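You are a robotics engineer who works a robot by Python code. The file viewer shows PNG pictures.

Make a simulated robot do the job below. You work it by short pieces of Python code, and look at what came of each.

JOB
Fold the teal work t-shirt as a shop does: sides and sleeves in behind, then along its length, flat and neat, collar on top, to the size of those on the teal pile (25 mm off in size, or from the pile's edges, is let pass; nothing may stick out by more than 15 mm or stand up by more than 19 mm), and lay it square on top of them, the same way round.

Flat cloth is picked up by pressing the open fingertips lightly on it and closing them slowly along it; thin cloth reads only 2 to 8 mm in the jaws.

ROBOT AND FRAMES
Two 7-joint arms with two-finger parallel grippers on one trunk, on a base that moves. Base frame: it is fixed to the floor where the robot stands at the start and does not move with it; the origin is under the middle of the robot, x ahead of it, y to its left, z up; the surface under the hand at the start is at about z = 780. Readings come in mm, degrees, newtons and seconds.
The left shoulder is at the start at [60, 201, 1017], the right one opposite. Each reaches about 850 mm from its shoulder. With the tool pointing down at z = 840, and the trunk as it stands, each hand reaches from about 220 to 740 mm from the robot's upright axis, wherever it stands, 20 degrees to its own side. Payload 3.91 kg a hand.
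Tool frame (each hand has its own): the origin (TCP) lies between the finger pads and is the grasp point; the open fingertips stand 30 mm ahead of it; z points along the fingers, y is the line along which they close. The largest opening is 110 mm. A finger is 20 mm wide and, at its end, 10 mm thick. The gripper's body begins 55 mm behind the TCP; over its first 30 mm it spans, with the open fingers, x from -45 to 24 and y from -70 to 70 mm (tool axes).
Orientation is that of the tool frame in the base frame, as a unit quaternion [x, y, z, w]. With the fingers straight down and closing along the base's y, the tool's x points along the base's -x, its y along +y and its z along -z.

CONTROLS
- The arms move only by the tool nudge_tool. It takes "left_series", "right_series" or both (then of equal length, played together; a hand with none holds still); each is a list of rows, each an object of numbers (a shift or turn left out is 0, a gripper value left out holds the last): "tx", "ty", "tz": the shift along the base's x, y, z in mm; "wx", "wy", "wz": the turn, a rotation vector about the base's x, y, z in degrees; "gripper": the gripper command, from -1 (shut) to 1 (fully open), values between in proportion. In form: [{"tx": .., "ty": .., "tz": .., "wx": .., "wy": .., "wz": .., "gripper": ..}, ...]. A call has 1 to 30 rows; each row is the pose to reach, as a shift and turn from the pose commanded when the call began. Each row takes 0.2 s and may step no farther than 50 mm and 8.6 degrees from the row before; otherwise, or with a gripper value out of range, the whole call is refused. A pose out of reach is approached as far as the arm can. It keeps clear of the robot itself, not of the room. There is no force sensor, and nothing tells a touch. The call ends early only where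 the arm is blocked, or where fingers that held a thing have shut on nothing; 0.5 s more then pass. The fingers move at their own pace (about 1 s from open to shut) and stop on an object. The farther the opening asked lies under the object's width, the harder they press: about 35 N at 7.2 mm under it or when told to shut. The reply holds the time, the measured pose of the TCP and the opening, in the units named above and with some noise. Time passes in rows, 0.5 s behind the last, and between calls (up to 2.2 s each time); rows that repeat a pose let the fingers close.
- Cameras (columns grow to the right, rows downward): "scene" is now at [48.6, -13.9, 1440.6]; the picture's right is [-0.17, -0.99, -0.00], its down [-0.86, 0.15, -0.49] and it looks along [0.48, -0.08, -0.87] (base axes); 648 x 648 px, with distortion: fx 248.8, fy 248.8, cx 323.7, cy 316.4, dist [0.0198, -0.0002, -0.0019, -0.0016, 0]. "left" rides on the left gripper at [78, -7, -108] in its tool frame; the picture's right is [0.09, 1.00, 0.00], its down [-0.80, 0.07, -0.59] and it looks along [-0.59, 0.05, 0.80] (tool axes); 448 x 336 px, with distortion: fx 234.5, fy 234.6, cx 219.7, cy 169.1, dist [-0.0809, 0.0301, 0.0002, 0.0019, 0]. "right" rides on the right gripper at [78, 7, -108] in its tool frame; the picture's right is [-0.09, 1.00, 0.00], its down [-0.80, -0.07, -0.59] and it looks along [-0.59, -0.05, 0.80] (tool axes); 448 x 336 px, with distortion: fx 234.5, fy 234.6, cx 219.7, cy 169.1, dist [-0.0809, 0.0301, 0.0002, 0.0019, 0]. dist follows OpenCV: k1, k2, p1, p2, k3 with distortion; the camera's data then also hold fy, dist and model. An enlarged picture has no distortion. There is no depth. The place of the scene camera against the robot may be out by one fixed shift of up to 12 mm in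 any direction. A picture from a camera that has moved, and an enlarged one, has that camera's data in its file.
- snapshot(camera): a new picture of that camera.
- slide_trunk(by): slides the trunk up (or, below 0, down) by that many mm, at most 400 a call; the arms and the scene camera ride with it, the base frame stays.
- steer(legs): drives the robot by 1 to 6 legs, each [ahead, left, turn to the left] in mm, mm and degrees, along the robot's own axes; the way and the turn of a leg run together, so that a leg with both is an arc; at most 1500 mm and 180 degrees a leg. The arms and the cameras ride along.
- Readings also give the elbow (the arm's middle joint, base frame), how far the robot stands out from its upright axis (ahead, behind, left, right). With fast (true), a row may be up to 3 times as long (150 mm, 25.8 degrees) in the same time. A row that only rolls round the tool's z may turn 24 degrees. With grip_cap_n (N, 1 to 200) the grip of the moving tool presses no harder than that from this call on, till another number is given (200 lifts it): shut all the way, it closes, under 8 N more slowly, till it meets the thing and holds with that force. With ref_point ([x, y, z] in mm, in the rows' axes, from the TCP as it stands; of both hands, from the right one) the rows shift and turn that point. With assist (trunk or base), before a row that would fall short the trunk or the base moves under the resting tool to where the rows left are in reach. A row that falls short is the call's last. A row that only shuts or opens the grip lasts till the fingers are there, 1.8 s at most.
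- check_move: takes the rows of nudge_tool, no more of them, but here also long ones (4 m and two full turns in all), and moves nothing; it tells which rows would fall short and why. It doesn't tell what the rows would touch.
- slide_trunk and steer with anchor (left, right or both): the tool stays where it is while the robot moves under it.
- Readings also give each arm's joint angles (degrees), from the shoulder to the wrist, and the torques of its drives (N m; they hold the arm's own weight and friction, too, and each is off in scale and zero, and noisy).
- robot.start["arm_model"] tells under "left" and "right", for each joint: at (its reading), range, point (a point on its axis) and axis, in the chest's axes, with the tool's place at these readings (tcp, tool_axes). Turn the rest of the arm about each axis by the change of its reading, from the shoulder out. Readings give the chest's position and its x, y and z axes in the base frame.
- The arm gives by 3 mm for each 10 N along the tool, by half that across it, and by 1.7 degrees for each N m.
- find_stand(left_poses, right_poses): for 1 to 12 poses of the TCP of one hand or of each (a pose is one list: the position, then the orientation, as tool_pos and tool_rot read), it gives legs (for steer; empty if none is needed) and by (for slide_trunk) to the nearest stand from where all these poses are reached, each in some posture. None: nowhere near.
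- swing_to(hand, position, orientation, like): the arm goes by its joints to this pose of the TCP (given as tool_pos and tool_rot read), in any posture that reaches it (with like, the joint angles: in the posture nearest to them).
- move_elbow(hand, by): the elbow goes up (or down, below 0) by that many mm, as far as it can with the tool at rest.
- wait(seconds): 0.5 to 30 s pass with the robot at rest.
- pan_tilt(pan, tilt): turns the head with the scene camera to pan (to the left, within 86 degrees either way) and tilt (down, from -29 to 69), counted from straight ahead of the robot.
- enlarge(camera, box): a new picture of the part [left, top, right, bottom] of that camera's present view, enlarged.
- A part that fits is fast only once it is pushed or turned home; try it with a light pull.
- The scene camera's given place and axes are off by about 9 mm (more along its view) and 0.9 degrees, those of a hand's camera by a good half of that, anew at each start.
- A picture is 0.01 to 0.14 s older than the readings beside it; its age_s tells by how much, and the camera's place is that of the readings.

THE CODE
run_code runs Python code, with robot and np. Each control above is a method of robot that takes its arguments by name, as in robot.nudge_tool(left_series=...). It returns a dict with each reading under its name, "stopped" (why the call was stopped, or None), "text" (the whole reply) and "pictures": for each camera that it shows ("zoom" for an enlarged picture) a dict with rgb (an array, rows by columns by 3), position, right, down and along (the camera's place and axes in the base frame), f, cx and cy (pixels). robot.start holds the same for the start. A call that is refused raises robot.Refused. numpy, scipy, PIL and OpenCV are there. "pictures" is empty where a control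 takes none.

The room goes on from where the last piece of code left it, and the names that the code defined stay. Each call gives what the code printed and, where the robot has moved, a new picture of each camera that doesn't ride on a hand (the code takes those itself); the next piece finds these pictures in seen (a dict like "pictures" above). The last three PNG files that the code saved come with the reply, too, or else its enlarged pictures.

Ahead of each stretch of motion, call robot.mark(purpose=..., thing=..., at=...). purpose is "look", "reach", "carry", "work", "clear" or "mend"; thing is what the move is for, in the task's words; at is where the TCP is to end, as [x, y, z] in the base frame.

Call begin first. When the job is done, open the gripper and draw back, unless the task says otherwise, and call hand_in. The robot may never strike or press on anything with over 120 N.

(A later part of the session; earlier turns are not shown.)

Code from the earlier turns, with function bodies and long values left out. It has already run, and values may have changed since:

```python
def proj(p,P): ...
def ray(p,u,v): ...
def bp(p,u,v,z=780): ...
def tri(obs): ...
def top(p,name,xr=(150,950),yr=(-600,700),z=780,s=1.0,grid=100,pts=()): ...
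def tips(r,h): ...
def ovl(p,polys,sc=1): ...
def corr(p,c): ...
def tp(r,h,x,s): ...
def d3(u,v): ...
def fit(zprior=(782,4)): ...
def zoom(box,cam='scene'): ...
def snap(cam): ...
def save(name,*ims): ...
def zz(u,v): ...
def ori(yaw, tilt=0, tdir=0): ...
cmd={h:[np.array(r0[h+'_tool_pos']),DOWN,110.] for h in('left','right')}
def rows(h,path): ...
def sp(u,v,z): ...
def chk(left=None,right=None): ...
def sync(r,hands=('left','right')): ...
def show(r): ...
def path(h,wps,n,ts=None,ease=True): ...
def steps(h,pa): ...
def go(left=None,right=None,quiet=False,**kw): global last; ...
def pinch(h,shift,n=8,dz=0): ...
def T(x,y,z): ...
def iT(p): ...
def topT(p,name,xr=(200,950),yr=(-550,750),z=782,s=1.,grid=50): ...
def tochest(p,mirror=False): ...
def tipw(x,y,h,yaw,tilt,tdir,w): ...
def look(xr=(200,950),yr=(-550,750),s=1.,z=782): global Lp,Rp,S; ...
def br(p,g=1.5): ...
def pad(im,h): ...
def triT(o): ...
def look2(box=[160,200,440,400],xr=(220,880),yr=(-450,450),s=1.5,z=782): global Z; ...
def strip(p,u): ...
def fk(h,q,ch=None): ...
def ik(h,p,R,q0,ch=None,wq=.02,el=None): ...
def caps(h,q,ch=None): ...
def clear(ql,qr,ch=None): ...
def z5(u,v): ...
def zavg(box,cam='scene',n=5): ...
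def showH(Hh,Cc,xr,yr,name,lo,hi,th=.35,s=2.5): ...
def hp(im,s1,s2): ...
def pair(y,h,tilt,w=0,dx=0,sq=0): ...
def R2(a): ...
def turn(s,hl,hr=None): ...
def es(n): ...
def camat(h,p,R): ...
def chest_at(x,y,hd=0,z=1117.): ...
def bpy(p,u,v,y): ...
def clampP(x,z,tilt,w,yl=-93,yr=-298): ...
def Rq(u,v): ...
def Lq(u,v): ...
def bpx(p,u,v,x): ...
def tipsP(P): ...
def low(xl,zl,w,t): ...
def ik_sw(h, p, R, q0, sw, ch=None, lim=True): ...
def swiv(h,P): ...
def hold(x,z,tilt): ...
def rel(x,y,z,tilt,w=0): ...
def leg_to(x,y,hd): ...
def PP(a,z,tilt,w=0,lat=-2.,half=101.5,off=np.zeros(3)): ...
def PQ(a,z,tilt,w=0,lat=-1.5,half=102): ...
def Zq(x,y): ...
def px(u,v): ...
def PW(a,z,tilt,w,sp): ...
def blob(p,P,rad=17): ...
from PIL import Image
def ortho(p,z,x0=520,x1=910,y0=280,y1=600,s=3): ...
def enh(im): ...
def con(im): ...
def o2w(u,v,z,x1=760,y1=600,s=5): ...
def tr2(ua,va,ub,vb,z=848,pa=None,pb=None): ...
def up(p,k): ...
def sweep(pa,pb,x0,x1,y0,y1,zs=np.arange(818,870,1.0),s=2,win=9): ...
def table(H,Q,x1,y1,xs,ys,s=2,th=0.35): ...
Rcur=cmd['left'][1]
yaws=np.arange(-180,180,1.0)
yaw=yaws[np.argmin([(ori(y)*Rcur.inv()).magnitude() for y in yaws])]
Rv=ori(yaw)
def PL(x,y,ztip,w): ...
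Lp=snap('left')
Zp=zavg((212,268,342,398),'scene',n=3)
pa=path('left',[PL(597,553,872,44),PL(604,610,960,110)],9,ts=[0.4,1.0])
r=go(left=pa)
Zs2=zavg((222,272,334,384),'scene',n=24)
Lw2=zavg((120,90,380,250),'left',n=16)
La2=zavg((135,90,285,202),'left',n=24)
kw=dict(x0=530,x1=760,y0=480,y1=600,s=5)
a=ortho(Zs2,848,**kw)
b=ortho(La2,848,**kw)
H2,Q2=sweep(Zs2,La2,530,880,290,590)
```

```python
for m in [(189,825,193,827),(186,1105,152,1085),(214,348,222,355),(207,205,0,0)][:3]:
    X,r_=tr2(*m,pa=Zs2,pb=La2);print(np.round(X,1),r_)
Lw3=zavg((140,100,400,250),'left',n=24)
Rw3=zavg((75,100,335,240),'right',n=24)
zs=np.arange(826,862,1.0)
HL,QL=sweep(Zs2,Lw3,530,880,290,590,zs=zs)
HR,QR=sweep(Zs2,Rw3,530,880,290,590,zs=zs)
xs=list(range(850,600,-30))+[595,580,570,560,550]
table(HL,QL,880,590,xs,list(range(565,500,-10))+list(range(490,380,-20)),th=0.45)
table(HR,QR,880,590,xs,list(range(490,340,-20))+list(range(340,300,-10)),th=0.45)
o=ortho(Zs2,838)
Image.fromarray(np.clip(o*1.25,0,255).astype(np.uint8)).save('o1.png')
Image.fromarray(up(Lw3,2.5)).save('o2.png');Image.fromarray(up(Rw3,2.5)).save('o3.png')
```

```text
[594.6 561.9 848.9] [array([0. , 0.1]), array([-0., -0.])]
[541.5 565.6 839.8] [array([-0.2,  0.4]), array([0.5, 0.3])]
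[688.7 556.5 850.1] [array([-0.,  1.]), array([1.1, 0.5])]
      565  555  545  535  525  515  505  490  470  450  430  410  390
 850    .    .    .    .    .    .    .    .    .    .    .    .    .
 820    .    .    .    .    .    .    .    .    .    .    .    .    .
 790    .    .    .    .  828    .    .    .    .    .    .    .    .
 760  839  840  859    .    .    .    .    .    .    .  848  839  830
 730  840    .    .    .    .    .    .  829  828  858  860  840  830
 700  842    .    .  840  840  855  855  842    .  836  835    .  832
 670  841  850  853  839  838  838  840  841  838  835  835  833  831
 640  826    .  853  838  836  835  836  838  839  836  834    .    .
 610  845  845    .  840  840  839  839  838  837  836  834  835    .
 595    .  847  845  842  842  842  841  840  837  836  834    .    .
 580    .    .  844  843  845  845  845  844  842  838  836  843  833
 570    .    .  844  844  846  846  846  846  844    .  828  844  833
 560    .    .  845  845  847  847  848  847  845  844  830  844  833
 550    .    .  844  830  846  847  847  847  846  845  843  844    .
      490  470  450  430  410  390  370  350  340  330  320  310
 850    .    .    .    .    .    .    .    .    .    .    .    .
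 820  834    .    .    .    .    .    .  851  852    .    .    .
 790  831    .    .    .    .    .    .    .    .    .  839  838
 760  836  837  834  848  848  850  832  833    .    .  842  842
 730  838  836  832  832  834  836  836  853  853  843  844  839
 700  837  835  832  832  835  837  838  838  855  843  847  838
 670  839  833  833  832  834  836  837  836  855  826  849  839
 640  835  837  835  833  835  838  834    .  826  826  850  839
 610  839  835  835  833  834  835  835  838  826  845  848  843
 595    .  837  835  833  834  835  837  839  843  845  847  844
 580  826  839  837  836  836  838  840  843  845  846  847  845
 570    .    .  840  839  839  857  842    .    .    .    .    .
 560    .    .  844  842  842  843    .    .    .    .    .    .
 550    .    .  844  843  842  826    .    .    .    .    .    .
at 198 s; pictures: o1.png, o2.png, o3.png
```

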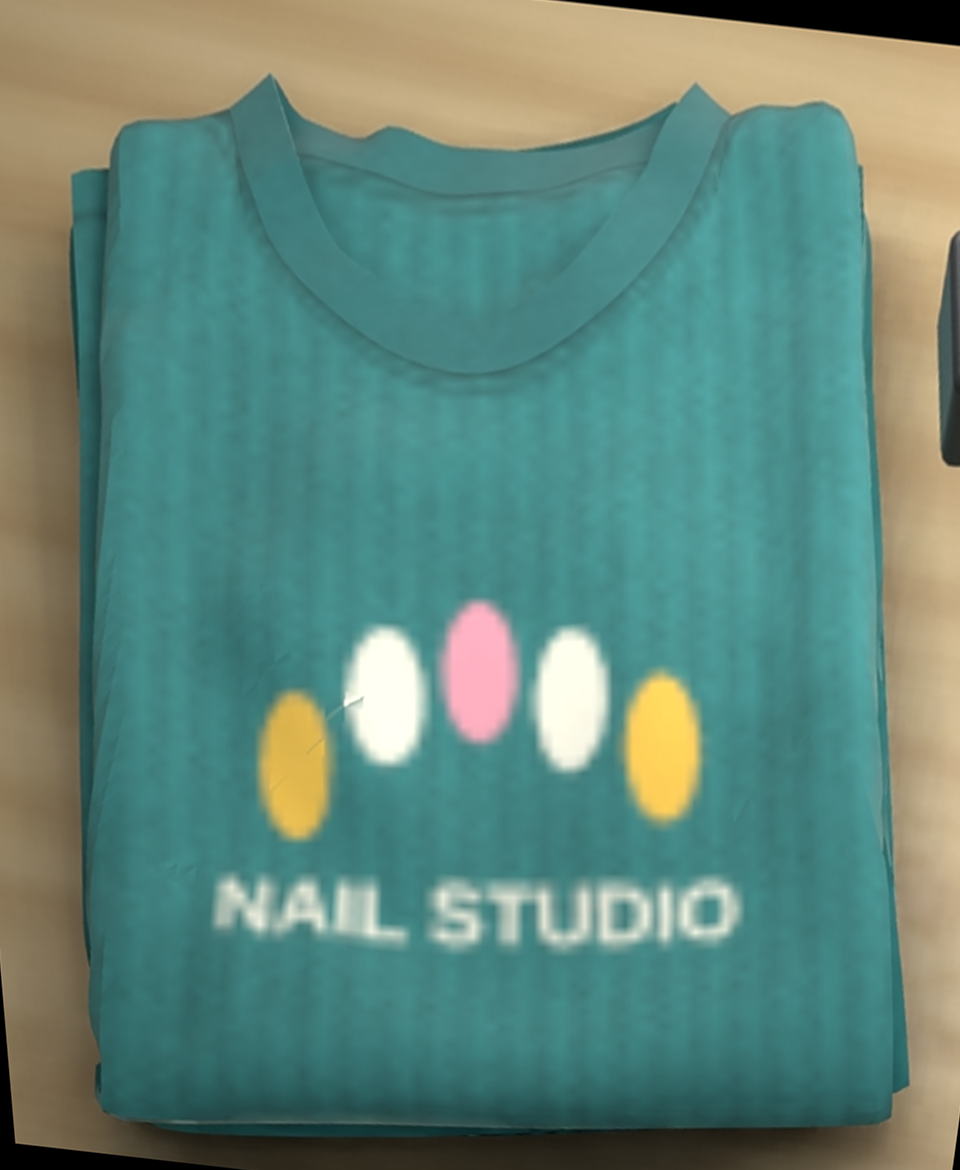

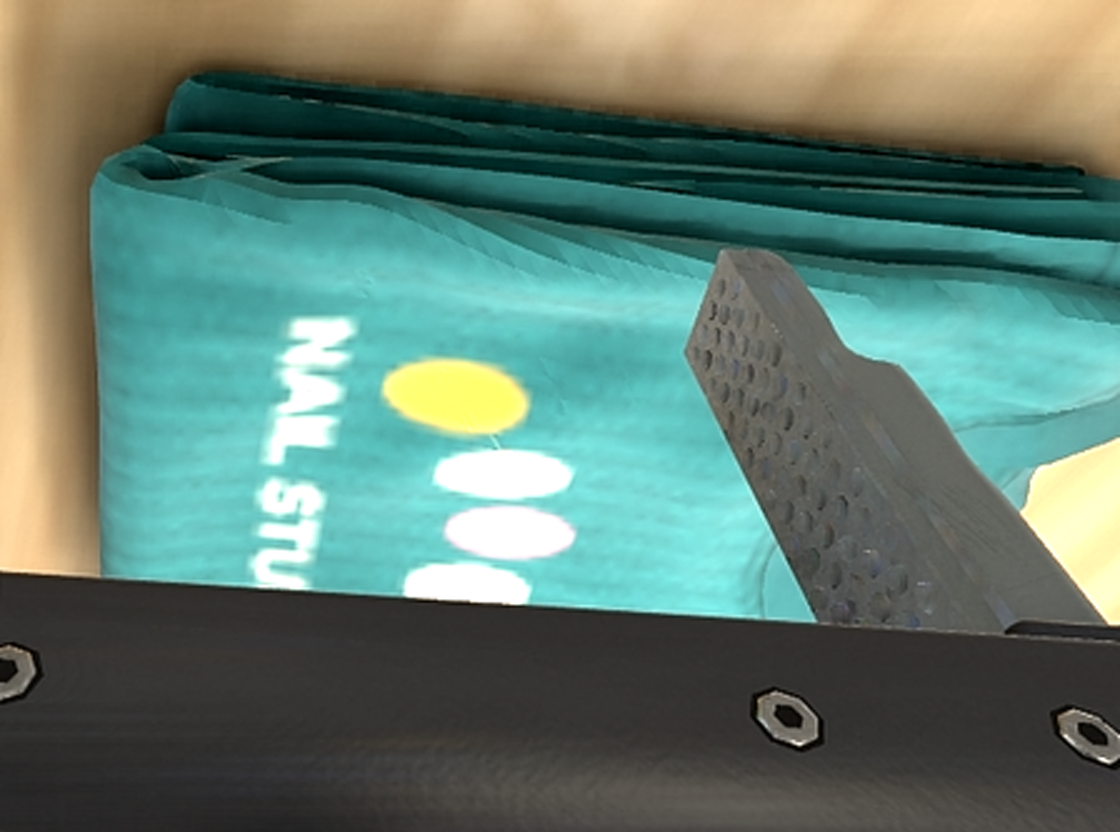

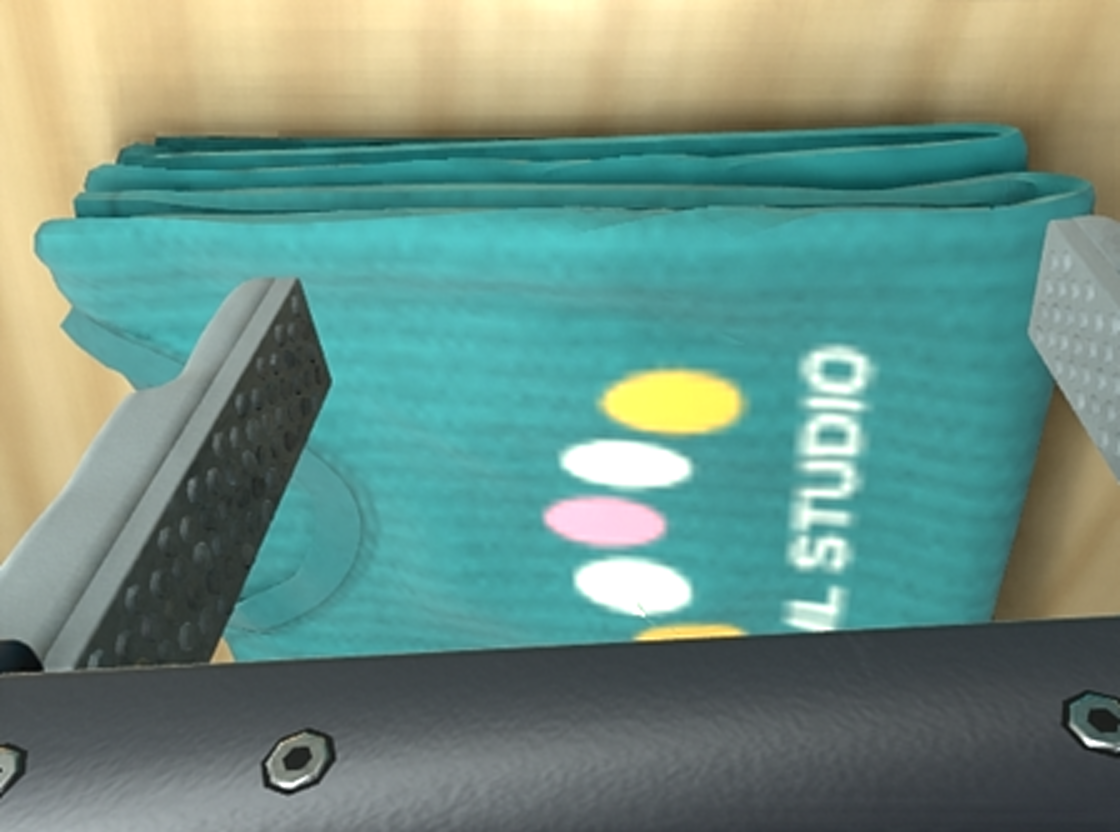

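Request:
hand_in()

```text
Handed in.
```

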